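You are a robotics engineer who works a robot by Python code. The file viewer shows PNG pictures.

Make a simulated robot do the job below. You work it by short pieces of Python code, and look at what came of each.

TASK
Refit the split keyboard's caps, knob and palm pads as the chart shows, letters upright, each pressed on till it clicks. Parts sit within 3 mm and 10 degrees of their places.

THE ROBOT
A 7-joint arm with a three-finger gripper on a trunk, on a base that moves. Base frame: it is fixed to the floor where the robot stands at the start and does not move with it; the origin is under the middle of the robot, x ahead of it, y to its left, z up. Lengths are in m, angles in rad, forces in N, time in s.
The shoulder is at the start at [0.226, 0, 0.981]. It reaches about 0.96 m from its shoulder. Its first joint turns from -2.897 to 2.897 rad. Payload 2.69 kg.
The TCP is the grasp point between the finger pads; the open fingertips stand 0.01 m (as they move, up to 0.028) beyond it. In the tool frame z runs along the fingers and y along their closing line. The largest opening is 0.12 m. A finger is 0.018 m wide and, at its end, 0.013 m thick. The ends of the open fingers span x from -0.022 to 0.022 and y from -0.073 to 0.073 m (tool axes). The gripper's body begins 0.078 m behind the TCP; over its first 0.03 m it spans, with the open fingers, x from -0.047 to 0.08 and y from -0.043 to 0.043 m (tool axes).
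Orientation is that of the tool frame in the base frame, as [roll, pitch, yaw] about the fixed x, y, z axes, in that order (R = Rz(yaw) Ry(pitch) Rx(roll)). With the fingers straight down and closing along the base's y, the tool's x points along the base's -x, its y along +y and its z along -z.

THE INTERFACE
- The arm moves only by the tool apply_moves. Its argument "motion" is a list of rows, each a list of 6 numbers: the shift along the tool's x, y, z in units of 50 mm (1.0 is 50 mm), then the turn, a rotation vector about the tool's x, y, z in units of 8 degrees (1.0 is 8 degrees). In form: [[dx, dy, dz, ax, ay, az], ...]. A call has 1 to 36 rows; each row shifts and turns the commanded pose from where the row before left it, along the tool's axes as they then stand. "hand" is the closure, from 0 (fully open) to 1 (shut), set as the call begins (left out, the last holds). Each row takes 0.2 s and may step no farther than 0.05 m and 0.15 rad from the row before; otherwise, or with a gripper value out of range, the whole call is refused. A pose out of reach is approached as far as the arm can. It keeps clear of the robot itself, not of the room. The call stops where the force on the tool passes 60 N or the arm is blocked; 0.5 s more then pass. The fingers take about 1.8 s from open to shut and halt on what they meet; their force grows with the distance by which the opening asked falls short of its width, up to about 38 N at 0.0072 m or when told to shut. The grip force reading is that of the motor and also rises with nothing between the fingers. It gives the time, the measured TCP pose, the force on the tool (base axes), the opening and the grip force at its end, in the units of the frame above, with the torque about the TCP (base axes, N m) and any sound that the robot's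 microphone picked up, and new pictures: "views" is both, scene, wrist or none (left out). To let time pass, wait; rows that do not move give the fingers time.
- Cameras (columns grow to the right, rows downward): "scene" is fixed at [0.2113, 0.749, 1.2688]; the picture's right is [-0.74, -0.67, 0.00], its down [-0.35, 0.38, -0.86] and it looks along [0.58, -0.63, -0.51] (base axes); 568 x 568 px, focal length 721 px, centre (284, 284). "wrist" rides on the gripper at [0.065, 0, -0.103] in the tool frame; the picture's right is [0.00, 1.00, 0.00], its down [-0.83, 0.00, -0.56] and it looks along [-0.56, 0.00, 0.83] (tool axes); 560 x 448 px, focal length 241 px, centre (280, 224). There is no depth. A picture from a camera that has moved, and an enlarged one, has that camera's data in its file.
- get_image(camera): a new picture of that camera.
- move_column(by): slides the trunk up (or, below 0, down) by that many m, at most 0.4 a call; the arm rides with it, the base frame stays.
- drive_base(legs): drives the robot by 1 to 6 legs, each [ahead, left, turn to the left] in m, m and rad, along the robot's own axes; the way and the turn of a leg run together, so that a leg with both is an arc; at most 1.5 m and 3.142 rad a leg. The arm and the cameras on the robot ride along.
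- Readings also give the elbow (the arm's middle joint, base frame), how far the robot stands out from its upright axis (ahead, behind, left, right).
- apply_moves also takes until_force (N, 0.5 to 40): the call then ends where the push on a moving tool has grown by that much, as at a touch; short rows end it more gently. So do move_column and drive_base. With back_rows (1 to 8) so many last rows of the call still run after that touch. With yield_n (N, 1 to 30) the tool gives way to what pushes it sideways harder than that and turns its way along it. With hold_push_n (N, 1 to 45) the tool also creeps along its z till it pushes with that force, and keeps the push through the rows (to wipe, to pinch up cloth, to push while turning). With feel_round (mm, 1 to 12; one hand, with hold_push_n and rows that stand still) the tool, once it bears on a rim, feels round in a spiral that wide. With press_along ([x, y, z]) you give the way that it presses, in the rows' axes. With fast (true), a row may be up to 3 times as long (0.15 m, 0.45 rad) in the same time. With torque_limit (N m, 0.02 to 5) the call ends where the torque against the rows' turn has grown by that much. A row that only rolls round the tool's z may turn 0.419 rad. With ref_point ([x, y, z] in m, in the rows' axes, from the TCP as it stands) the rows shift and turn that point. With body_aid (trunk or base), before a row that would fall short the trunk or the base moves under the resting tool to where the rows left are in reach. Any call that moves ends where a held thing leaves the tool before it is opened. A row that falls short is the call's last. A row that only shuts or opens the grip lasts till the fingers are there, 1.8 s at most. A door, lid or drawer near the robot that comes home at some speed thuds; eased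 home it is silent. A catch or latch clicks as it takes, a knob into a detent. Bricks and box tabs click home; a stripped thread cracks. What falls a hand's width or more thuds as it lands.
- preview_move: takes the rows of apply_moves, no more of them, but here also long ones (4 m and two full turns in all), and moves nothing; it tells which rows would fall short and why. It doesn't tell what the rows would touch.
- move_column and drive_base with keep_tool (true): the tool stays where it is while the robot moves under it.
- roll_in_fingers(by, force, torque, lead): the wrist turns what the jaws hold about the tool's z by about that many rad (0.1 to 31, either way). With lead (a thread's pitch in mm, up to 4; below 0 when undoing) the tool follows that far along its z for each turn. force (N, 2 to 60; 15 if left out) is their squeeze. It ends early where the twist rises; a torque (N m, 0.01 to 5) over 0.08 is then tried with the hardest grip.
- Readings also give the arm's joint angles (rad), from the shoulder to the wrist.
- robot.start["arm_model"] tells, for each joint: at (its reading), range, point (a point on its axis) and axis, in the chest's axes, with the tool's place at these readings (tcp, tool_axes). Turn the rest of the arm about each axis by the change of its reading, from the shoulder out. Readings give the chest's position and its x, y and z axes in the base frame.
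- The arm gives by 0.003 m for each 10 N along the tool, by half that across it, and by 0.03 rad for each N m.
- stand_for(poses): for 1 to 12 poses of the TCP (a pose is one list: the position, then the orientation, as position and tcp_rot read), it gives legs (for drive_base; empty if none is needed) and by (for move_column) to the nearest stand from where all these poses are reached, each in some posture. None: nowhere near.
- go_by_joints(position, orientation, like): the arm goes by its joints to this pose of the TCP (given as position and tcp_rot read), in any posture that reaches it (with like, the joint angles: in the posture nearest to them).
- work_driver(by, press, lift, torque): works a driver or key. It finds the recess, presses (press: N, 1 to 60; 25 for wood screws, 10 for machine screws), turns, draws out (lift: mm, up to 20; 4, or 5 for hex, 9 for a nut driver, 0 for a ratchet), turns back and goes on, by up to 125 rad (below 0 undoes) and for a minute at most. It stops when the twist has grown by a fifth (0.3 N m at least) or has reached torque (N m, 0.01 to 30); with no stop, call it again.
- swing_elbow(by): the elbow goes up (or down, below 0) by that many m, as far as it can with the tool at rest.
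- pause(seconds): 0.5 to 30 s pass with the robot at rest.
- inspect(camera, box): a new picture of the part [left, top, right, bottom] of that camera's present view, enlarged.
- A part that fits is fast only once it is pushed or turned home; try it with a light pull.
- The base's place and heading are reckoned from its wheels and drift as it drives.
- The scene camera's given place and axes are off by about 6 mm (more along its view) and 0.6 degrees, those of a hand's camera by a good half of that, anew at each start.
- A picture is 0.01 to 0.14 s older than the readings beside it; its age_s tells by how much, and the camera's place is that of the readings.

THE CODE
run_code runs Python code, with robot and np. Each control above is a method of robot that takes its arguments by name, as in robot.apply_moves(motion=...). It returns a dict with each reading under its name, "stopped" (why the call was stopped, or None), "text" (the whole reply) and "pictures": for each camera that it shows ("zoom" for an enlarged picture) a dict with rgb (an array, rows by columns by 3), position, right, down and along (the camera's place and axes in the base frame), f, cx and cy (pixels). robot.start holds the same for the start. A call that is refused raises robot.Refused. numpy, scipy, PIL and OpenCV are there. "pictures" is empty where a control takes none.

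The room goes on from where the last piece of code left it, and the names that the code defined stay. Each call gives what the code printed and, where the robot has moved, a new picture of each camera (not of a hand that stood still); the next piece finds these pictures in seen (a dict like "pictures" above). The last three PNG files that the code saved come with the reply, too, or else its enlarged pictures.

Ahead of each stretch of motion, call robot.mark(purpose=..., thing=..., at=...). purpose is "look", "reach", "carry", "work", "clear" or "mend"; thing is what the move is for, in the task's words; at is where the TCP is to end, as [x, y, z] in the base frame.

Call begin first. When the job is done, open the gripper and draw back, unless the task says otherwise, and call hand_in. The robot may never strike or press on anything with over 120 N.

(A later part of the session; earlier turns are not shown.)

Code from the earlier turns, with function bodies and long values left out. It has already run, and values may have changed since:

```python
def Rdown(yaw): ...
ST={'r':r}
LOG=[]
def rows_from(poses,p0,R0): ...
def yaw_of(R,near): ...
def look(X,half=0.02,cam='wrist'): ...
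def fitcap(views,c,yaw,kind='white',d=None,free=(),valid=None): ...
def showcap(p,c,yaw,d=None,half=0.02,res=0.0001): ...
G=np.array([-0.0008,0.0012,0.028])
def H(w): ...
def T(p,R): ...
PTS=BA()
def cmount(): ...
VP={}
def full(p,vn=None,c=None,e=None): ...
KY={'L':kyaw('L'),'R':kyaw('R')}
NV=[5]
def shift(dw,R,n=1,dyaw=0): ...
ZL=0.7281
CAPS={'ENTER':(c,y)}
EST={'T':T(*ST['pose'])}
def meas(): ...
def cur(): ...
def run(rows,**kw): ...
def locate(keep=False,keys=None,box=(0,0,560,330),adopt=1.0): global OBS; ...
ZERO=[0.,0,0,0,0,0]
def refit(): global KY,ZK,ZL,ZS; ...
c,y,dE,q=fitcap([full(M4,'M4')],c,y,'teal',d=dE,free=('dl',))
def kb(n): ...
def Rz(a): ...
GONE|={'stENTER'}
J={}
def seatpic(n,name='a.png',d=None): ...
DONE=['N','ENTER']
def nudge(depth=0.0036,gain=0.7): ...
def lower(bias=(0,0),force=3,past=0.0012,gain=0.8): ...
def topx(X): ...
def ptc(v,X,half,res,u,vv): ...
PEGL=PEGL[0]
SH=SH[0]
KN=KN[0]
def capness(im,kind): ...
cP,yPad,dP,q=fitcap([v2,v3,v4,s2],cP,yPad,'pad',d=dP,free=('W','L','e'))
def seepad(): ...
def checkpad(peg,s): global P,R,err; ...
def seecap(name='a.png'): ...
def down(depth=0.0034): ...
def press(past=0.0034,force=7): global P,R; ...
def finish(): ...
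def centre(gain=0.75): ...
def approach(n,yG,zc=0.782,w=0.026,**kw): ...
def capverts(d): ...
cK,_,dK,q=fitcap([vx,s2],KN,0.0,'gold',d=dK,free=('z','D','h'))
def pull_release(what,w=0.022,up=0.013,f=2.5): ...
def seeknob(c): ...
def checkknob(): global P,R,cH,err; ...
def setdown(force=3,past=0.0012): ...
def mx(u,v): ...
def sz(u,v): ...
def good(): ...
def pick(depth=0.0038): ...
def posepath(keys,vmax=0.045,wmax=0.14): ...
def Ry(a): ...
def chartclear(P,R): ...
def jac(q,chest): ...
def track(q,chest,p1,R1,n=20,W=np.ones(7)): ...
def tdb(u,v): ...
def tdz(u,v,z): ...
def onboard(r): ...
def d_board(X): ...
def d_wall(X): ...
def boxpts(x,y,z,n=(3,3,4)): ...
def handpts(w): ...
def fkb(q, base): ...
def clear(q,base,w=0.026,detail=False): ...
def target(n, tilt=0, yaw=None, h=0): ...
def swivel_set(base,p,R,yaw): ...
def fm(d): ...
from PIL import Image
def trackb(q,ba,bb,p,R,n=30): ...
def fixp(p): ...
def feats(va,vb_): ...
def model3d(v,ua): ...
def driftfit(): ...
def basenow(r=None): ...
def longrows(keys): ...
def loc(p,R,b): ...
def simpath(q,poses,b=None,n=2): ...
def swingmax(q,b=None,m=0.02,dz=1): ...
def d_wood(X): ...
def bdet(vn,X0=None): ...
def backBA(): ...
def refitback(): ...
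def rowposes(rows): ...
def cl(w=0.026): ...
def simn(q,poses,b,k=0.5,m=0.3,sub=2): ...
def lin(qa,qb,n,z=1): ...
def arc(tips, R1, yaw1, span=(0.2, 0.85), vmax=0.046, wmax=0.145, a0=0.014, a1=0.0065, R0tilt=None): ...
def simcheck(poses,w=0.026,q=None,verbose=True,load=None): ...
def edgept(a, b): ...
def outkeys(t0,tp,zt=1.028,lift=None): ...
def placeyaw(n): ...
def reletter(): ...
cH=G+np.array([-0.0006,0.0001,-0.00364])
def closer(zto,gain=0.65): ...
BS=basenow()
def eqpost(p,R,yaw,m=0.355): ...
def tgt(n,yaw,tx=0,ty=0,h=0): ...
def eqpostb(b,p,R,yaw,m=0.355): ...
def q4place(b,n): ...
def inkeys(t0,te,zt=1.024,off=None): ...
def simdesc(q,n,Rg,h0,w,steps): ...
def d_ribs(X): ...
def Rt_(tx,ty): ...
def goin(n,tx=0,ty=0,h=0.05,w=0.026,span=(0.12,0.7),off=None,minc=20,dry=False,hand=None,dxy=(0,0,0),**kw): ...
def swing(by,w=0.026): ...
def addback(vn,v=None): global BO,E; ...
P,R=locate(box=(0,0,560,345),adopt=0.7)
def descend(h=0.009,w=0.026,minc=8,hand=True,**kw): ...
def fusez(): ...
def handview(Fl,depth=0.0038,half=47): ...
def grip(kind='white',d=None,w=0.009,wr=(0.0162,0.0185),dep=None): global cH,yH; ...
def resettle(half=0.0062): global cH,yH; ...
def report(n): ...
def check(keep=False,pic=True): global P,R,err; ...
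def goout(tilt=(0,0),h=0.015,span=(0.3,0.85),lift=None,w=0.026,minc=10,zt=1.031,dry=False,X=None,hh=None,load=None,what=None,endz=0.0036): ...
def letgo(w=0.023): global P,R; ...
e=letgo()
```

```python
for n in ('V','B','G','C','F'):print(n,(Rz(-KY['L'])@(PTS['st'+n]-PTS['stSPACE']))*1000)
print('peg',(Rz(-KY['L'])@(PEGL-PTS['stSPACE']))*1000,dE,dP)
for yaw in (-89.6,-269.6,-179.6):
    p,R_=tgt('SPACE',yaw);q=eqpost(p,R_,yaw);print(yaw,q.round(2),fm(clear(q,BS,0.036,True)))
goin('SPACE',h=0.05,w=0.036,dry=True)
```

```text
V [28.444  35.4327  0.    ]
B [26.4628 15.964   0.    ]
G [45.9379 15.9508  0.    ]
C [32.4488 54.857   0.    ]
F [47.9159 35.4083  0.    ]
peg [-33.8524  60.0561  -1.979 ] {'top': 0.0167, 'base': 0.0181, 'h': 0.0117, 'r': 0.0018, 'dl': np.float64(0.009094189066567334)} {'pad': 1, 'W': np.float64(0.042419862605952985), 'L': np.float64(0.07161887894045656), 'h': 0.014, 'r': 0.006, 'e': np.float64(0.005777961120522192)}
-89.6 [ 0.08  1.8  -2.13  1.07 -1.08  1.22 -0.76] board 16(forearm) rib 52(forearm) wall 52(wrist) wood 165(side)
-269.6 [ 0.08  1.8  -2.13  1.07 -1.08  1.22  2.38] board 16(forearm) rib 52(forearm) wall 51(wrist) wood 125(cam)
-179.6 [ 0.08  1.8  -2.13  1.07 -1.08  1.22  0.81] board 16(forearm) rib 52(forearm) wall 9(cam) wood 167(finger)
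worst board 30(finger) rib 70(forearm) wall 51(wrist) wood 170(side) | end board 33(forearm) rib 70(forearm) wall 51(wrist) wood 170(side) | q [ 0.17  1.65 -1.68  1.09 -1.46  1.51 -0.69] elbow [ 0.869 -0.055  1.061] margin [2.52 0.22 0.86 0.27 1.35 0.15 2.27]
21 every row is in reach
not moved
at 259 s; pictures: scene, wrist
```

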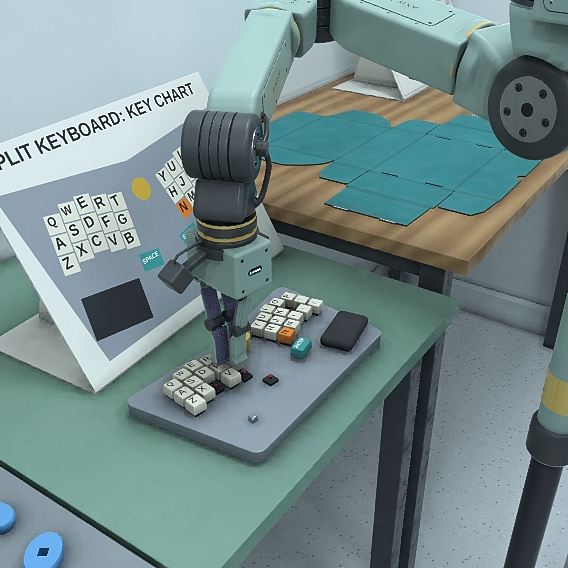

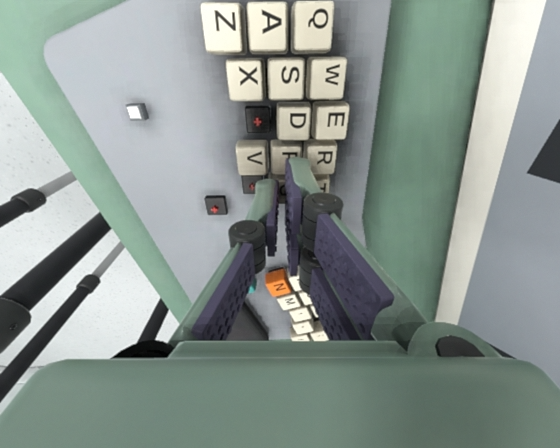

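```python
def seecap(name='a.png'):
    n=J['n'];c,y=CAPS[n];kind={'pad':'pad','SPACE':'teal'}.get(n,'white');d={'pad':dP,'SPACE':dE}.get(n);hf=0.05 if n=='pad' else 0.022
    P,R=locate(box=(0,0,560,345),adopt=0.6);e=VP['M%d'%NV[0]]
    v=ST['view'] if n=='pad' else full(look(c,hf),None,None,e)
    c2,y2,_,q=fitcap([v],c,y,kind,d=d);c2,y2,_,q=fitcap([v],c2,y2,kind,d=d);c3,_,_,_=fitcap([v],c2,y2,kind,d=d,free=('z',))
    J['off']=R.T@(c2-P)-G;J['c']=c2;J['dyaw']=(y2-J['rel']-yaw_of(R,ST['yaw'])+np.pi)%(2*np.pi)-np.pi;J['y']=y2
    J['moved']=np.linalg.norm(c2-c)>0.003 or q[0]<70 or q[1]>1.6
    Pm,Rm=meas();t=(Rm@G)[2];zs=[(R.T@(c3-P)-G)[2]+0.0004,Pm[2]-0.00045+t-c[2]+0.0003,ST['r']['position'][2]-0.0001+t-c[2],J['off'][2]]
    wt=np.array([1/0.6**2 if n!='pad' else 1/1.5**2,1/0.8**2,1/0.7**2,1/0.3**2 if len(ST['det'])>=2 and np.ptp([PTS[k] for k in ST['det']],axis=0).max()>0.045 else 1e-9]);z=float(np.dot(zs,wt)/wt.sum())
    cam=cmount()[0];o=J['off']+G;o=cam+(o-cam)*(z+G[2]-cam[2])/(o[2]-cam[2]);J['off']=o-G
    print('cap moved',(c2-c)*1000,round(np.degrees(y2-y),1),q,'z size/cam/tcp/pnp',(np.array(zs)*1000).round(1),'| rel to tips',J['off']*1000,'dyaw',round(np.degrees(J['dyaw']),2),list(ST['det']))
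    Image.fromarray(showcap(v,c2,y2,d,hf+0.004,hf/220)).save(name)
if goin('SPACE',h=0.05,w=0.036):
    swing(0.10,0.036);P,R=locate(box=(0,0,560,345),adopt=0.7);print(list(ST['det']))
    if len(ST['det'])<2:EST['T']=T((cur()[0]+P)/2,R)
    descend(0.008,0.036) and seecap()
```

```text
worst board 30(finger) rib 70(forearm) wall 51(wrist) wood 170(side) | end board 33(forearm) rib 70(forearm) wall 51(wrist) wood 170(side) | q [ 0.17  1.65 -1.68  1.09 -1.46  1.51 -0.69] elbow [ 0.869 -0.055  1.061] margin [2.52 0.22 0.86 0.27 1.35 0.15 2.27]
21 every row is in reach
t 263.1 pos [1.1221, 0.2031, 0.8087] yaw -89.7 F [-0.1, 0.4, 0.1] T [-0.01, -0.02, 0.01] w 0.0037 gf 0.1 q [0.169, 1.627, -1.644, 1.077, -1.485, 1.534, -0.688]
  meas-est [-0.4823  1.2753 -1.1585]
   elbow [0.8716, -0.0538, 1.0507] board 30(forearm) rib 67(forearm) wall 50(wrist) wood 172(side)
t 264.6 pos [1.1224, 0.2027, 0.8086] yaw -89.7 F [0.0, -0.2, -0.5] T [0.0, 0.02, 0.0] w 0.0037 gf 0.1 q [0.03, 1.955, -2.29, 1.077, -0.843, 1.204, -0.833]
   elbow [0.8525, -0.0103, 1.1513] board 65(forearm) rib 100(forearm) wall 51(wrist) wood 170(side)
pnp M118 1 rms 0.007 mm; corr [ 0.3395 -0.411   0.5091 -0.4163 -0.1262  0.1782] sd [0.331  0.8142 0.7195] []
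  true-est [ 1.4962 -0.3389 -1.1286] [ 0.3527  2.3336 -2.116 ]
['LC']
worst board 28(forearm) rib 63(forearm) wall 51(wrist) wood 165(side) | end board 28(forearm) rib 63(forearm) wall 52(wrist) wood 165(side) | q [ 0.07  1.85 -2.19  1.08 -1.    1.2  -0.78] elbow [ 0.863 -0.022  1.117] margin [2.8  0.23 0.3  1.04 1.86 0.8  2.18]
t 266.0 pos [1.123, 0.2021, 0.7658] yaw -89.7 F [1.0, 0.1, 0.1] T [0.05, 0.01, -0.02] w 0.0355 gf 0.2 q [0.082, 1.819, -2.14, 1.075, -1.052, 1.222, -0.766]
  meas-est [-0.2817  0.3945 -1.1323]
   elbow [0.8633, -0.0284, 1.1106] board 25(forearm) rib 60(forearm) wall 52(wrist) wood 164(side)
pnp M119 2 rms 0.039 mm; corr [ 0.6438  0.0764  0.4484 -0.5121 -0.9145 -0.0429] sd [0.2969 0.5228 0.4441] []
  true-est [ 1.0656 -0.2245 -0.1297] [ 2.4457 -0.1226 -0.9005]
cap moved [-0.6499 -0.309   0.    ] 1.2 (120, 1.21) z size/cam/tcp/pnp [9.5 7.3 6.6 7.9] | rel to tips [-0.1939 -1.7212  7.9347] dyaw 1.22 ['LC', 'LL']
at 266 s; pictures: scene, wrist, a.png
```

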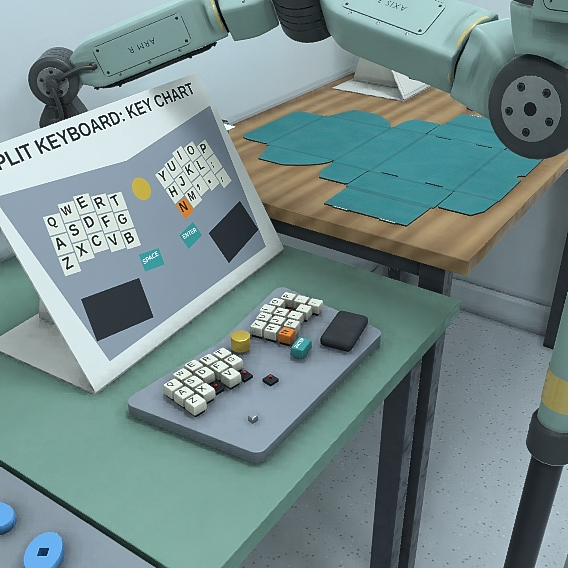

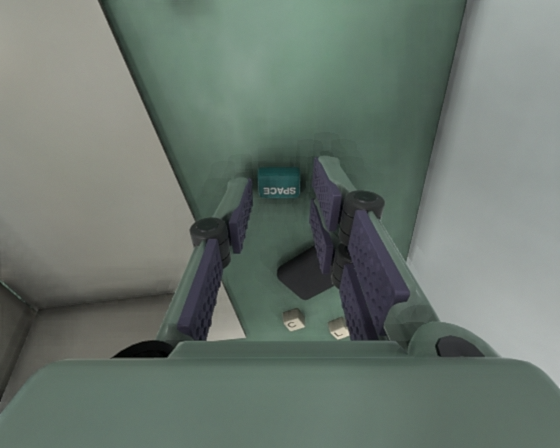

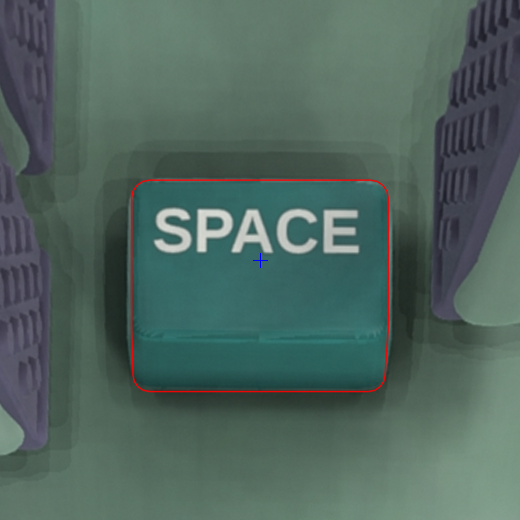

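```python
CAPS['SPACE']=(J['c'],J['y'])
def down(depth=0.0038,xo=0.0,yo=0.0,z=None,**kw):
    o=J['off'].copy();o[2]=o[2] if z is None else z;d=(o-[xo,yo,-depth])*[0.85,0.85,1]
    a=-J['dyaw']/np.radians(8) if abs(J['dyaw'])>np.radians(1) else 0
    run([list(d*[0.7,0.7,0.45]/0.05)+[0,0,a],list(d*[0.3,0.3,0.4]/0.05)+[0,0,0],list(d*[0,0,0.15]/0.05)+[0,0,0],ZERO],**kw);seecap()
down(0.0046,xo=-0.0012,z=0.0073);cl(0.036)
```

```text
t 266.8 pos [1.1201, 0.2039, 0.7528] yaw -88.5 F [-0.5, -1.0, 1.0] T [0.03, 0.02, 0.03] w 0.0355 gf 0.0 q [0.079, 1.799, -2.145, 1.077, -1.065, 1.204, -0.778]
  meas-est [-2.235   1.6339 -2.4657]
no landmarks
  true-est [-1.4175  1.1092 -2.2209] [-2.2864  0.1791 -0.4173]
cap moved [-1.6489  0.4526  0.    ] -0.4 (120, 1.22) z size/cam/tcp/pnp [-3.3 -6.3 -6.4 -6.2] | rel to tips [-2.3199 -0.0721 -5.0316] dyaw -0.41 []
   elbow [0.8646, -0.025, 1.1029] board 14(forearm) rib 52(forearm) wall 54(wrist) wood 166(side)
at 267 s; pictures: scene, wrist, a.png
```

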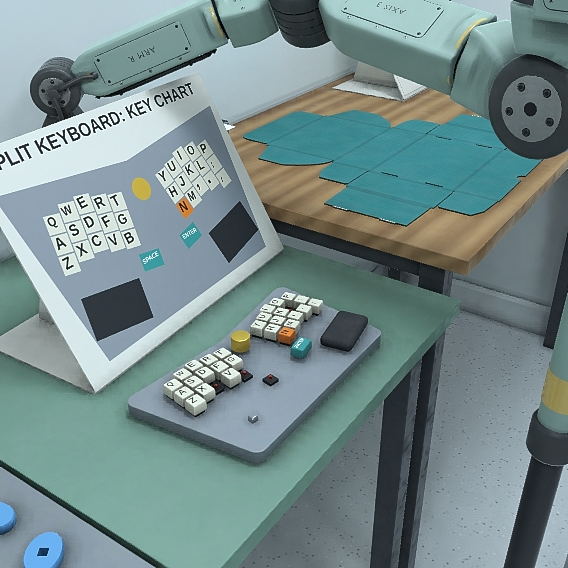

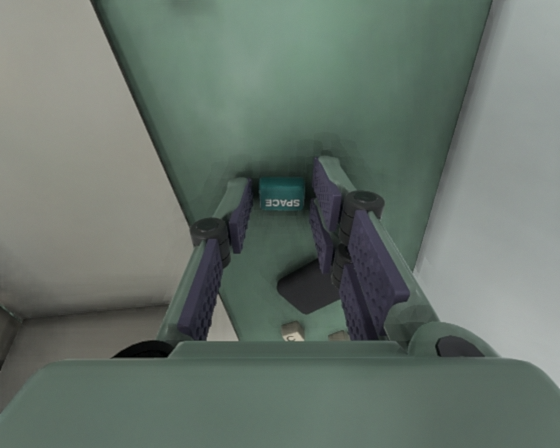

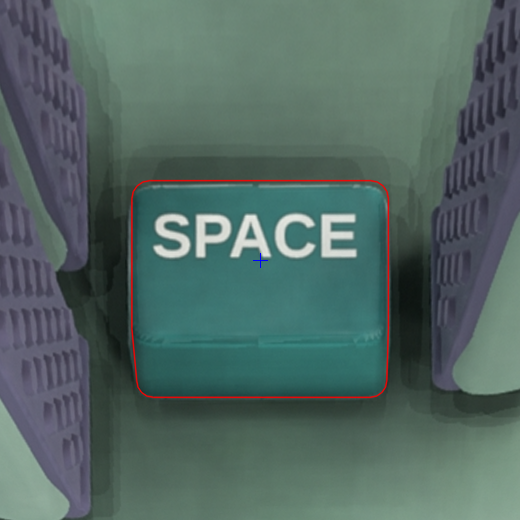

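```python
run([[-0.0007/0.05,0,-0.0005/0.05,0,0,0]]);seecap()
Pm,Rm=meas();dz=(Pm[2]-0.00015+(Rm@G)[2]-ZL+ST['r']['position'][2]-0.0001+(Rm@G)[2]-ZL)/2
cam=cmount()[0];o=J['off']+G;o=cam+(o-cam)*(dz+G[2]-cam[2])/(o[2]-cam[2]);J['off']=o-G;print(J['off']*1000)
if abs(J['off'][0])<0.0017 and 0.0038<-dz<0.0066:print(grip('teal',dE,w=0.018,wr=(0.025,0.0278)))
```

```text
t 267.3 pos [1.1219, 0.204, 0.7548] yaw -88.5 F [0.2, 0.1, -0.6] T [0.03, -0.03, -0.02] w 0.0355 gf 0.1 q [0.079, 1.801, -2.145, 1.075, -1.065, 1.206, -0.78]
  meas-est [-0.5452  1.6655 -1.9632]
pnp M121 1 rms 0.01 mm; corr [ 0.6153 -0.5388  1.0618 -0.6061 -0.1034  0.3195] sd [0.3079 0.9381 0.618 ] []
  true-est [ 0.7965 -0.1674 -1.6559] [-1.3138 -1.5304 -0.8445]
cap moved [ 0.0665 -1.0001  0.    ] -0.5 (120, 1.29) z size/cam/tcp/pnp [-2.6 -6.3 -4.4 -5.1] | rel to tips [-1.7221 -0.6224 -4.1074] dyaw -0.44 ['LC']
[-1.0655 -0.6339 -5.3651]
t 268.3 pos [1.1216, 0.2032, 0.755] yaw -88.5 F [0.0, 0.3, -0.3] T [0.01, 0.01, 0.03] w 0.0273 gf 34.5 q [0.082, 1.803, -2.145, 1.082, -1.065, 1.204, -0.778]
  >> mean force: [0.15, 0.0, 0.13]
  meas-est [-1.5332  0.6921 -1.3004]
   elbow [0.8672, -0.0273, 1.1033] board 16(forearm) rib 53(forearm) wall 54(wrist) wood 165(side)
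in hand [-0.5143 -0.0835 -5.3646] yaw -0.2 (120, 1.41)
True
at 268 s; pictures: scene, wrist, a.png
```

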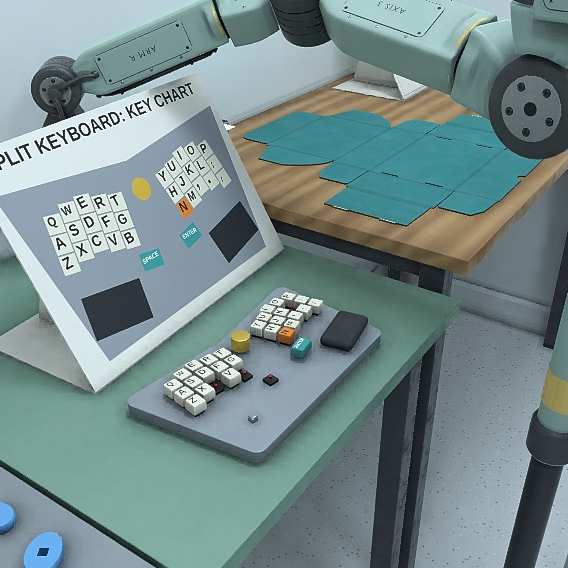

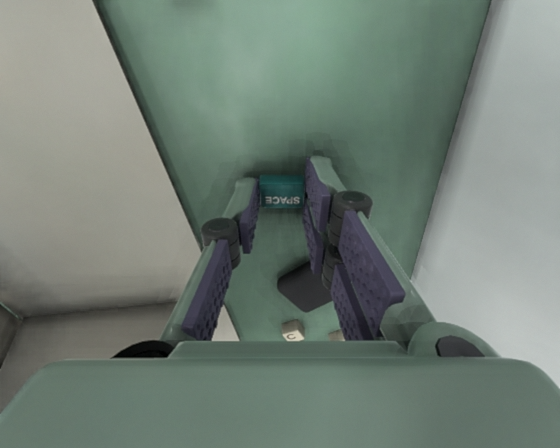

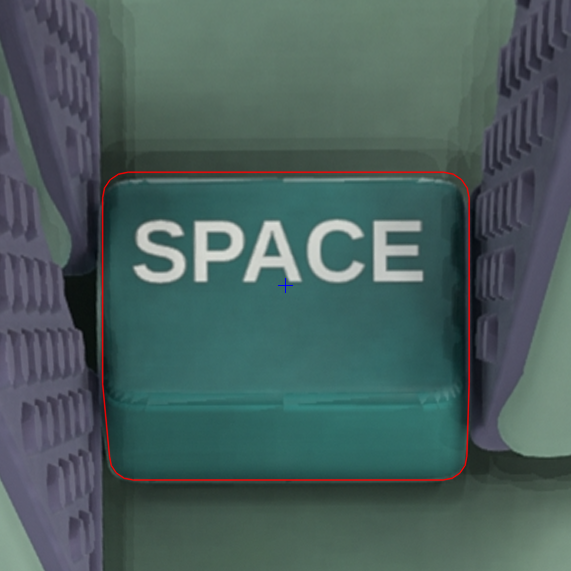

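```python
if goout(h=0.009,w=0.036,span=(0.28,0.88),load=boxpts((-0.01,0.01),(-0.014,0.014),(0,0.008),(2,2,2))):
    resettle();check()
```

```text
worst board 21(forearm) rib 58(forearm) wall 52(wrist) wood 165(side) load 37(load) | end board 141(elbow) rib 145(finger) wall 317(elbow) wood 222(elbow) | q [ 0.13  1.67 -1.65  2.4  -1.57  1.44 -0.85] elbow [ 0.869 -0.04   1.071] margin [2.49 0.06 0.43 0.17 1.29 0.27 1.94]
23 -2.2936206243843182 every row is in reach
t 273.3 pos [0.6712, 0.259, 0.7897] yaw -2.2 F [0.5, -0.3, 0.5] T [0.04, 0.02, -0.02] w 0.0273 gf 33.3 q [0.122, 1.735, -1.676, 2.407, -1.536, 1.381, -0.846]
  meas-est [-1.3833 -1.1064 -0.869 ]
settled in the fingers by [ 0.0039 -0.0013  0.    ] mm -0.02 deg; match 0.997
pnp M122 14 rms 0.077 mm; corr [-0.6227  0.2786  0.3783  0.6523 -1.5738  1.4862] sd [0.0694 0.113  0.0939] []
  true-est [-1.6838 -1.887  -0.9467] [-0.3895 -1.3561  2.7611]
bottom-stem mm [-1.6347 -1.9156  8.0537] above home 11.68 cap tilt [-0.1  0.1] yaw err 0.14 ['LO', 'LP', 'LQ', 'LT', 'stL', 'K_,', 'K_.', 'K_/', 'K_M', 'K_K', 'K_X', 'K_Z', 'K_A', 'K_J']
at 273 s; pictures: scene, wrist, a.png, b.png
```

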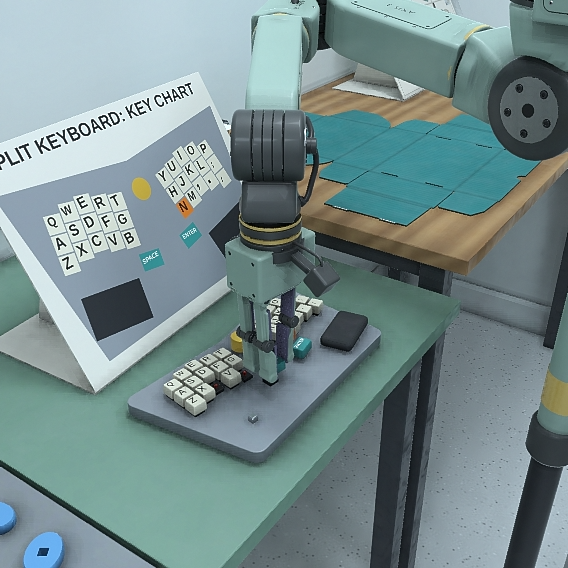

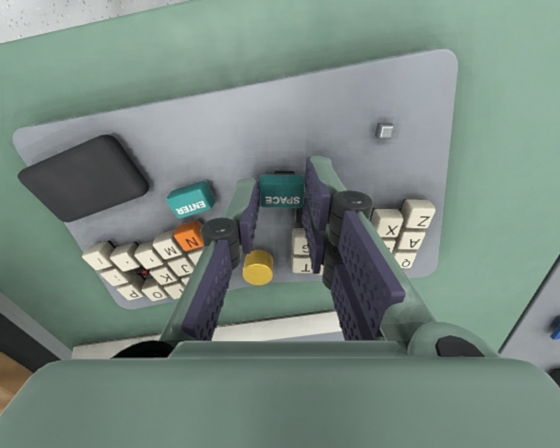

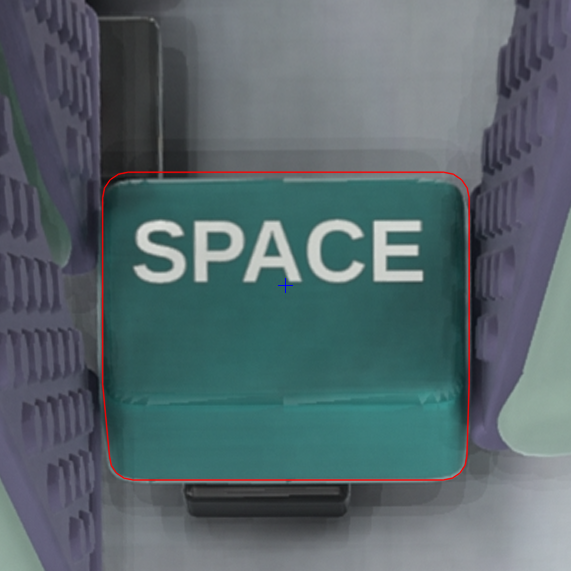

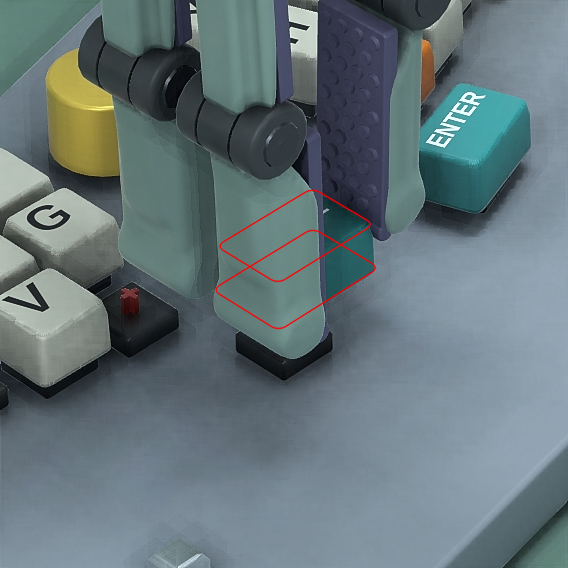

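```python
cH=cH+[0.00015,0,0];err=report('SPACE')
closer(0.0035)
if np.linalg.norm(err[:2])<0.0012:
    r=lower(force=7,past=0.0018,gain=0.7);print('snap' in r['text'])
```

```text
bottom-stem mm [-1.7846 -1.91    8.0535] above home 11.68 cap tilt [-0.1  0.1] yaw err 0.14 ['LO', 'LP', 'LQ', 'LT', 'stL', 'K_,', 'K_.', 'K_/', 'K_M', 'K_K', 'K_X', 'K_Z', 'K_A', 'K_J']
t 274.0 pos [0.6731, 0.2609, 0.7858] yaw -2.2 F [-0.6, 0.1, -0.8] T [0.02, 0.01, 0.01] w 0.0273 gf 33.7 q [0.119, 1.73, -1.688, 2.395, -1.545, 1.379, -0.853]
  meas-est [1.1849 1.9153 0.6793]
pnp M123 15 rms 0.071 mm; corr [ 0.1596 -0.2704  0.6039  0.9565 -1.577   1.3484] sd [0.0635 0.1061 0.0877] []
  true-est [1.8111 1.0619 0.7753] [-1.0094  0.1001 -0.3245]
bottom-stem mm [1.1832 0.3606 4.2753] above home 7.90 cap tilt [-0.1  0.2] yaw err 0.12 ['LO', 'LP', 'LQ', 'LT', 'stL', 'K_,', 'K_.', 'K_/', 'K_I', 'K_M', 'K_K', 'K_X', 'K_Z', 'K_A', 'K_J']
at 274 s; pictures: scene, wrist, b.png
```

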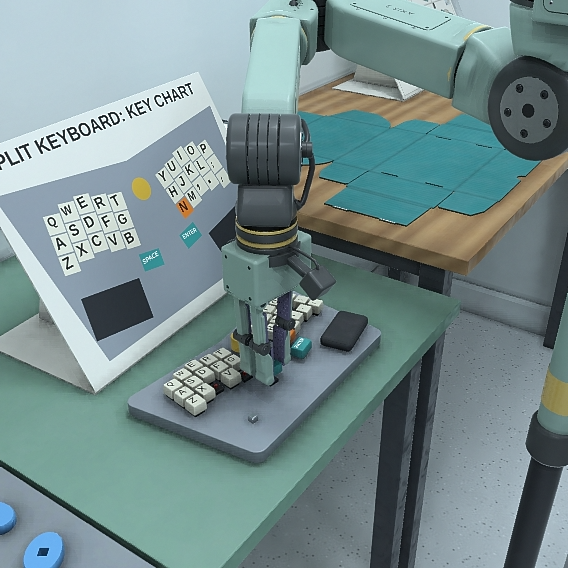

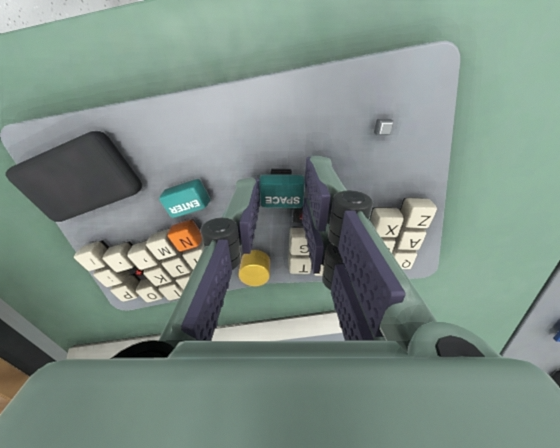

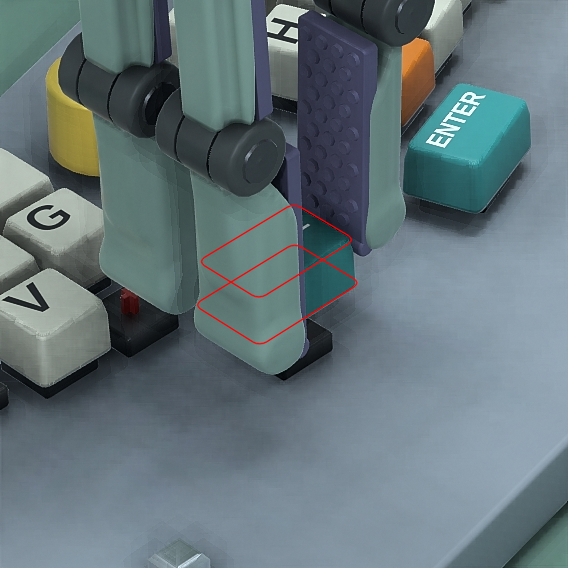

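```python
r=lower(force=7,past=0.0018,gain=0.8);print('snap' in r['text'])
```

```text
t 276.3 pos [0.6712, 0.2611, 0.7776] yaw -2.3 F [0.2, -1.1, 0.1] T [0.02, 0.03, 0.0] w 0.0273 gf 34.2 q [0.115, 1.721, -1.709, 2.398, -1.569, 1.368, -0.846]
  >> heard: snap
  >> stopped in row 8: the force on the tool changed by as much as was asked; the commanded pose now lies on the row's line, as far along as the tool got
  meas-est [0. 0. 0.]
pnp M124 14 rms 0.077 mm; corr [ 0.078  -0.1549 -0.2445  0.3045 -1.4381  2.4699] sd [0.0585 0.1028 0.087 ] []
  true-est [ 0.9122 -1.1311 -0.1227] [ 0.5926  0.7261 -0.6503]
bottom-stem mm [-0.0865 -0.0911 -3.5139] above home 0.11 cap tilt [-0.1  0.1] yaw err 0.08 ['LO', 'LP', 'LQ', 'LT', 'stL', 'K_,', 'K_.', 'K_/', 'K_M', 'K_K', 'K_X', 'K_Z', 'K_A', 'K_J']
True
at 276 s; pictures: scene, wrist, b.png
```

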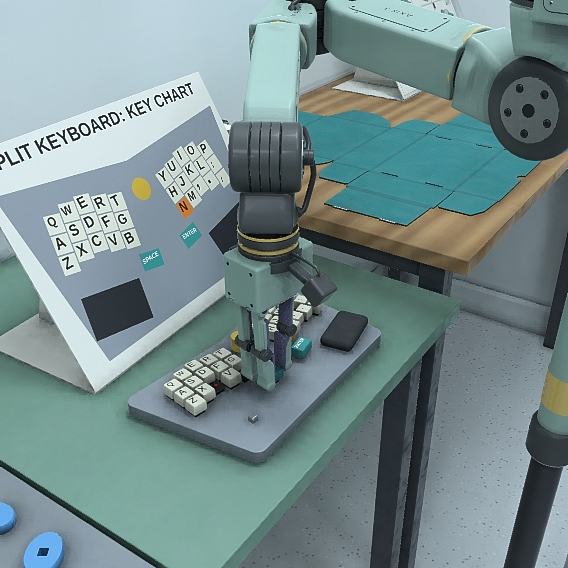

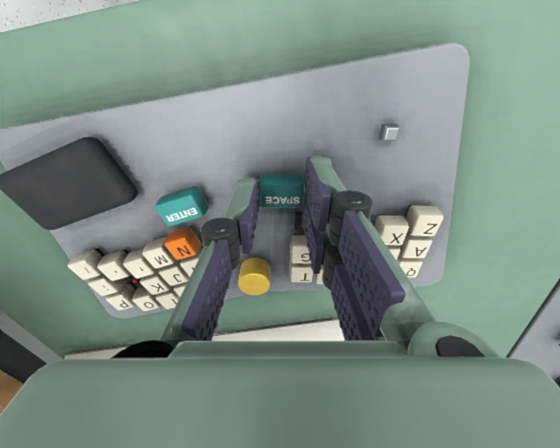

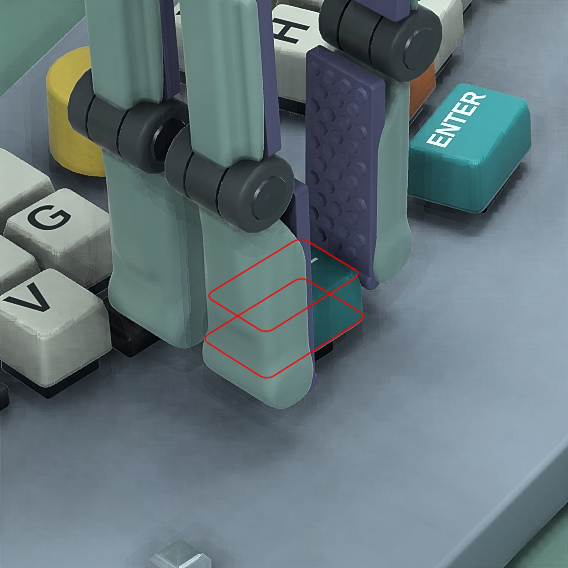

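```python
GONE.add('stSPACE');DONE.append('SPACE')
ok=pull_release('SPACE cap',w=0.0305,up=0.012)
if ok:
    P,R=locate(keys=kb,box=(0,0,560,345),adopt=0.6)
    if goin('B',2.5,0,h=0.05,hand=H(0.026)):
        swing(0.125);P,R=locate(box=(0,0,560,345),adopt=0.7);print(list(ST['det']));seecap()
```

```text
t 276.9 pos [0.6721, 0.2616, 0.78] yaw -2.2 F [1.5, -1.6, -0.6] T [-0.09, -0.04, -0.05] w 0.0273 gf 33.5 q [0.112, 1.724, -1.703, 2.398, -1.562, 1.372, -0.843]
  >> mean force: [1.15, -1.6, -0.5]
  >> heard: pop
  meas-est [-0.1094  1.7655  1.5535]
pull unclear
at 277 s; pictures: scene, wrist
```

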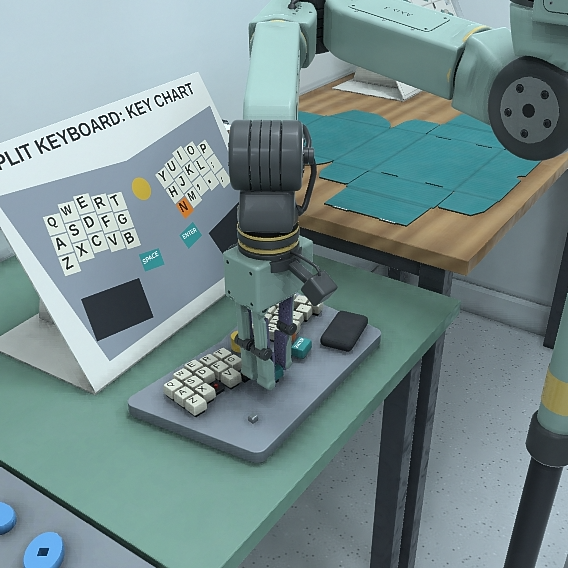

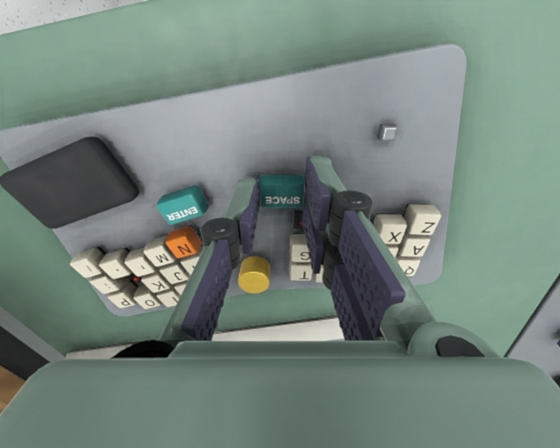

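```python
resettle();check()
hh=(P+R@cH)[2]-ZK
robot.mark(purpose="mend",thing="SPACE cap",at=list(P+[0,0,0.0062-hh]))
run(shift([-err[0]*0.7,-err[1]*0.7,0.0062-hh],R,1)+[ZERO]);check()
```

```text
settled in the fingers by [ 0.0044 -0.0039 -0.    ] mm -0.02 deg; match 0.997
pnp M125 14 rms 0.083 mm; corr [-1.0836 -0.5187 -1.0913  1.4518  0.3214  0.4263] sd [0.0594 0.104  0.0867] []
  true-est [-0.4559  0.4051  0.7948] [-1.2076 -3.1084 -0.3193]
bottom-stem mm [-0.2922  0.2664 -1.538 ] above home 2.09 cap tilt [-0.3  0.2] yaw err 0.06 ['LO', 'LP', 'LQ', 'LT', 'stL', 'K_,', 'K_.', 'K_/', 'K_M', 'K_K', 'K_X', 'K_Z', 'K_A', 'K_J']
t 277.5 pos [0.6718, 0.2612, 0.784] yaw -2.3 F [-0.2, 0.6, -0.5] T [-0.01, 0.01, -0.01] w 0.0273 gf 33.8 q [0.119, 1.73, -1.691, 2.4, -1.552, 1.375, -0.85]
  meas-est [-0.0563  0.8239  0.6477]
pnp M126 14 rms 0.077 mm; corr [-0.5314 -0.1855 -0.8332  0.506  -0.4132  2.0015] sd [0.0633 0.107  0.0879] []
  true-est [ 0.2511 -0.5263  0.1506] [2.0212 2.129  0.7783]
bottom-stem mm [ 0.0943 -0.3805  2.7263] above home 6.35 cap tilt [-0.1  0.1] yaw err 0.11 ['LO', 'LP', 'LQ', 'LT', 'stL', 'K_,', 'K_.', 'K_/', 'K_M', 'K_K', 'K_X', 'K_Z', 'K_A', 'K_J']
at 277 s; pictures: scene, wrist, a.png, b.png
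```

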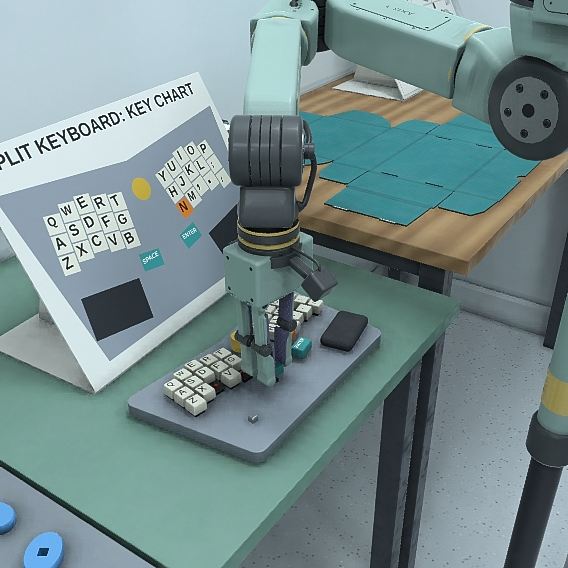

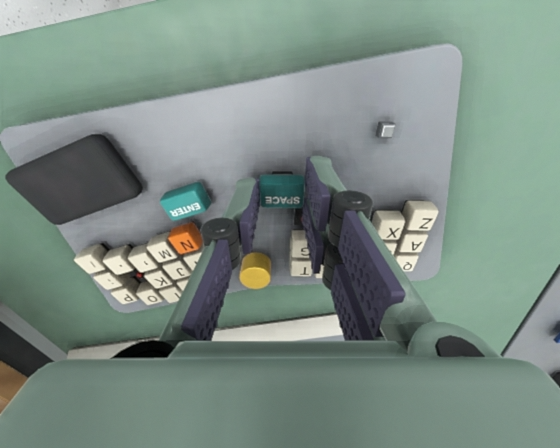

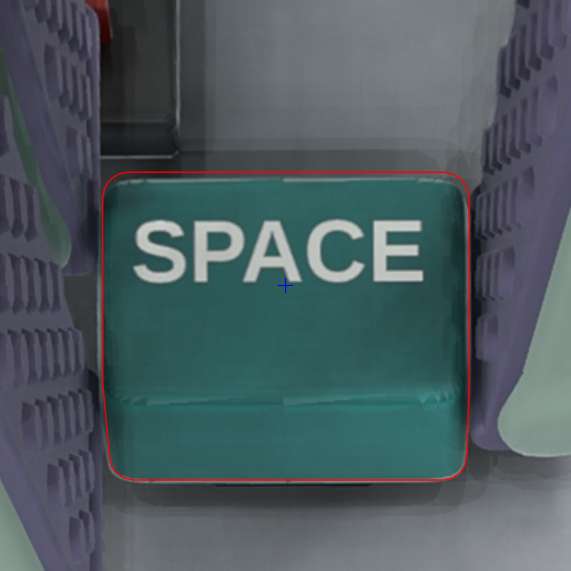

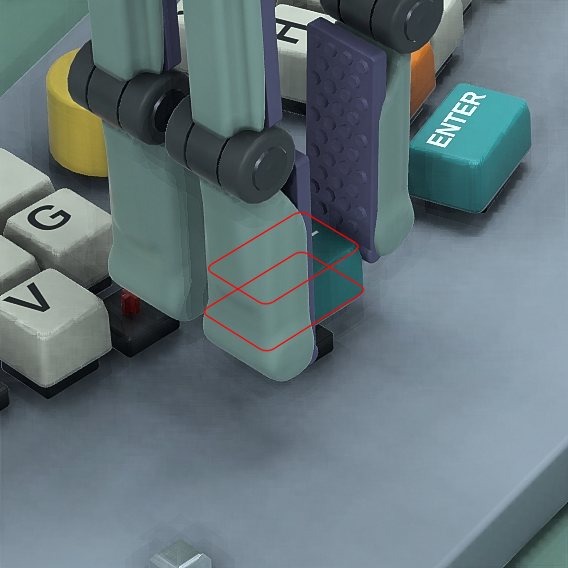

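```python
for i,l in enumerate(LOG):
    if 'heard' in l['text'] or (i and 'snap' in LOG[i-1]['text'] and l['grip_force']>10):
        print(i,l['time'],'z',l['position'][2],'F',l['contact_force'],'w',l['grip_width'],[t[:40] for t in l['text'].split('\n') if t.startswith(('heard','mean','stopped'))])
```

```text
9 16.4 z 0.7755 F [1.1, -0.2, -3.5] w 0.0175 ['heard: snap', 'stopped in row 6: the force on the tool ']
18 36.0 z 0.7809 F [-0.8, -1.3, 1.9] w 0.0011 ['heard: snap']
29 52.1 z 0.7813 F [-0.6, 0.5, 2.0] w 0.0014 ['heard: snap', 'stopped in row 7: the force on the tool ']
38 65.7 z 0.7805 F [-0.1, -1.0, 2.9] w 0.0 ['heard: snap']
44 77.0 z 0.7711 F [-0.9, 0.1, -0.2] w 0.0403 ['heard: snap', 'stopped in row 8: the force on the tool ']
45 77.7 z 0.7711 F [-0.3, 0.9, -3.6] w 0.0403 ['mean force: [0.18, -0.2, -1.77]']
56 92.7 z 0.7821 F [-0.7, 0.2, 1.7] w 0.0029 ['heard: snap']
63 103.7 z 0.7801 F [0.2, 0.1, 5.6] w 0.0177 ['heard: snap']
64 104.4 z 0.7801 F [2.4, 2.3, -2.2] w 0.0177 ['mean force: [2.59, 2.1, -2.23]']
71 112.8 z 0.7779 F [-2.8, 0.4, 2.5] w 0.0173 ['heard: snap']
72 113.5 z 0.7775 F [-4.1, -1.5, 0.4] w 0.0173 ['mean force: [-4.48, 0.3, 1.36]']
79 125.4 z 0.777 F [-3.1, -3.4, 2.4] w 0.0234 ['heard: snap', 'stopped in row 10: the force on the tool']
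80 126.0 z 0.777 F [-2.8, -5.1, -1.5] w 0.0234 ['mean force: [-3.64, -5.02, -1.09]']
89 140.7 z 0.7815 F [0.0, 0.0, 4.1] w 0.0028 ['heard: snap']
97 156.7 z 0.782 F [0.1, 1.8, 4.6] w 0.0037 ['heard: snap']
106 169.8 z 0.7821 F [0.6, -0.3, 3.3] w 0.004 ['heard: snap']
121 187.6 z 0.7804 F [0.0, -1.3, 6.0] w 0.0041 ['heard: snap']
129 202.2 z 0.782 F [1.6, 1.0, 5.8] w 0.0041 ['heard: snap']
141 237.0 z 0.7811 F [-0.2, 0.3, 0.5] w 0.0036 ['heard: snap', 'stopped in row 5: the force on the tool ']
152 258.6 z 0.7811 F [0.3, 0.4, 4.2] w 0.0037 ['heard: snap']
160 276.3 z 0.7776 F [0.2, -1.1, 0.1] w 0.0273 ['heard: snap', 'stopped in row 8: the force on the tool ']
161 276.9 z 0.78 F [1.5, -1.6, -0.6] w 0.0273 ['mean force: [1.15, -1.6, -0.5]', 'heard: pop']
at 277 s; pictures: none, as the robot has not moved
```

```python
r=lower(force=8,past=0.002,gain=0.7);print('snap' in r['text'])
```

```text
t 279.9 pos [0.6706, 0.261, 0.7773] yaw -2.3 F [0.1, -0.2, 0.7] T [0.05, 0.0, 0.01] w 0.0273 gf 33.9 q [0.115, 1.723, -1.709, 2.398, -1.569, 1.368, -0.846]
  >> heard: snap
  >> stopped in row 8: the force on the tool changed by as much as was asked; the commanded pose now lies on the row's line, as far along as the tool got
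  meas-est [0. 0. 0.]
pnp M127 15 rms 0.19 mm; corr [ 0.7315  0.6244  0.097   1.2488 -0.4374  1.8461] sd [0.0574 0.1036 0.0854] [('K_I', np.float64(0.68))]
  true-est [ 1.5433 -0.6815  0.1484] [-0.0946 -0.4688 -0.0943]
bottom-stem mm [ 0.1183 -0.0561 -3.6127] above home 0.01 cap tilt [-0.2  0.1] yaw err 0.10 ['LO', 'LP', 'LQ', 'LT', 'stL', 'K_,', 'K_.', 'K_/', 'K_I', 'K_M', 'K_K', 'K_X', 'K_Z', 'K_A', 'K_J']
True
at 280 s; pictures: scene, wrist, b.png
```

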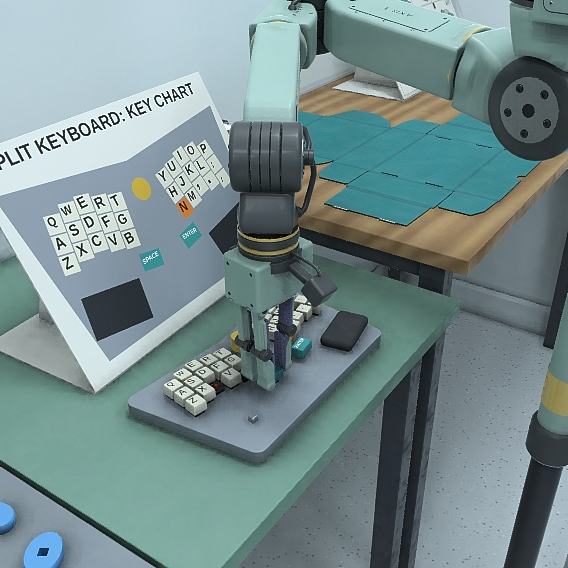

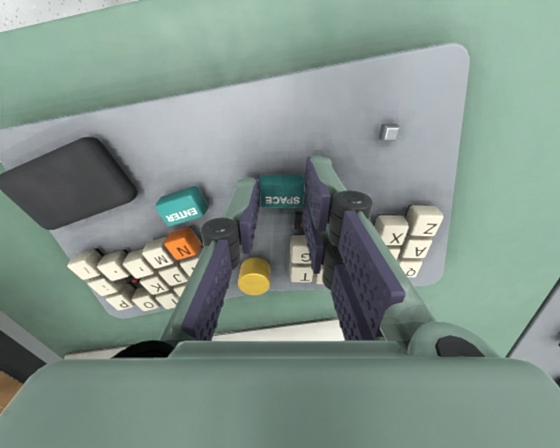

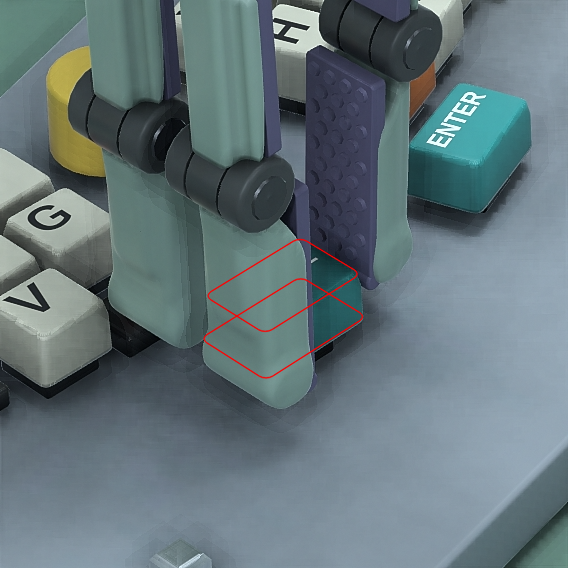

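```python
r=run(shift([0,0,0.0004],R,2)+[ZERO]*2,until_force=2.5)
```

```text
t 280.8 pos [0.6706, 0.261, 0.7773] yaw -2.3 F [0.5, -0.6, -0.5] T [0.04, 0.01, 0.04] w 0.0273 gf 34.2 q [0.115, 1.723, -1.709, 2.398, -1.569, 1.367, -0.846]
  >> stopped in row 2: the force on the tool changed by as much as was asked; the commanded pose now lies on the row's line, as far along as the tool got
  meas-est [0. 0. 0.]
at 281 s; pictures: scene, wrist
```

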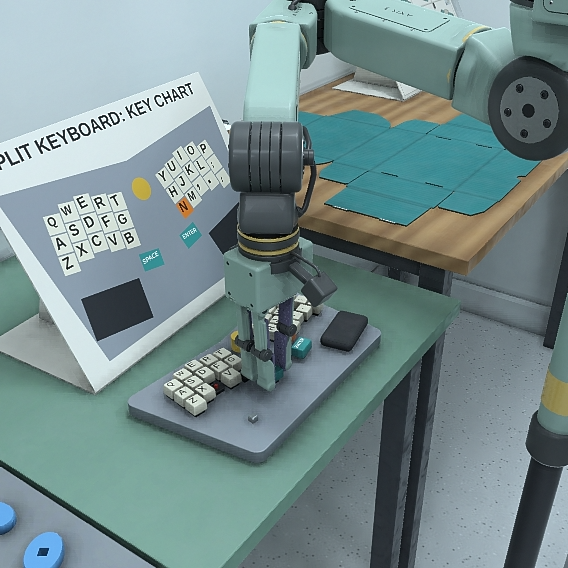

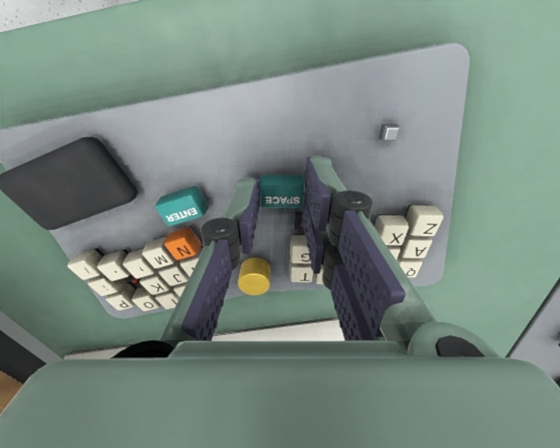

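```python
robot.mark(purpose="clear",thing="SPACE cap",at=list(cur()[0]+[0,0,0.012]))
r=run(shift([0,0,-0.0003],R,1)+[ZERO]*2,hand=H(0.0305))
if r['grip_width']>0.0288 and 'pop' not in r['text']:
    P,R=locate(keys=kb,box=(0,0,560,345),adopt=0.6)
    if goin('B',2.5,0,h=0.05):
        swing(0.125);seecap()
```

```text
t 281.5 pos [0.6709, 0.2609, 0.7778] yaw -2.3 F [0.8, -0.9, 1.2] T [0.01, -0.03, -0.02] w 0.0294 gf 0.0 q [0.117, 1.723, -1.709, 2.4, -1.567, 1.368, -0.846]
  >> mean force: [-0.41, -1.42, 0.29]
  meas-est [0.6515 0.1181 1.7505]
pnp M128 14 rms 0.113 mm; corr [-0.2679 -0.3414 -1.7068  0.411  -0.0638  1.4178] sd [0.0619 0.1036 0.0866] [('LQ', np.float64(0.28))]
  true-est [ 1.5305 -1.3035  1.0352] [-0.0434  0.6514 -0.8991]
worst board 33(finger) rib 58(finger) wall 74(wrist) wood 223(elbow) | end board 35(forearm) rib 59(finger) wall 74(wrist) wood 223(elbow) | q [-0.03  1.67 -1.72  1.02 -1.38  1.52 -0.65] elbow [0.868 0.017 1.066] margin [2.6  0.19 0.85 0.16 1.31 0.15 2.01]
22 every row is in reach
t 287.0 pos [1.0761, 0.3051, 0.8115] yaw -84.5 F [-1.0, -0.2, -0.5] T [-0.01, 0.01, -0.02] w 0.0294 gf 0.2 q [-0.031, 1.686, -1.747, 1.016, -1.34, 1.508, -0.656]
  meas-est [0.4126 1.3345 2.1381]
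   elbow [0.8679, 0.0178, 1.073] board 40(forearm) rib 60(finger) wall 72(wrist) wood 230(elbow)
t 288.6 pos [1.0761, 0.3056, 0.8118] yaw -84.5 F [0.1, 0.5, -0.4] T [0.01, 0.03, 0.0] w 0.0294 gf 0.1 q [-0.26, 2.021, -2.555, 1.016, -0.543, 1.185, -0.897]
  >> out of reach, approached as far as the arm can: row 1
   elbow [0.831, 0.0809, 1.1651] board 47(body) rib 59(finger) wall 75(wrist) wood 280(side)
pnp M129 1 rms 0.002 mm; corr [ 0.0176 -0.1865  0.0653 -0.0604 -0.0046  0.0033] sd [0.1862 0.3724 0.9463] []
  true-est [0.8432 0.8961 2.5525] [ 1.8995  0.6165 -0.7347]
cap moved [-0.2172 -0.5203  0.    ] 0.3 (120, 0.53) z size/cam/tcp/pnp [52.2 52.3 52.6 52.6] | rel to tips [-1.3978  1.1327 52.3609] dyaw 0.37 ['LB']
at 289 s; pictures: scene, wrist, a.png
```

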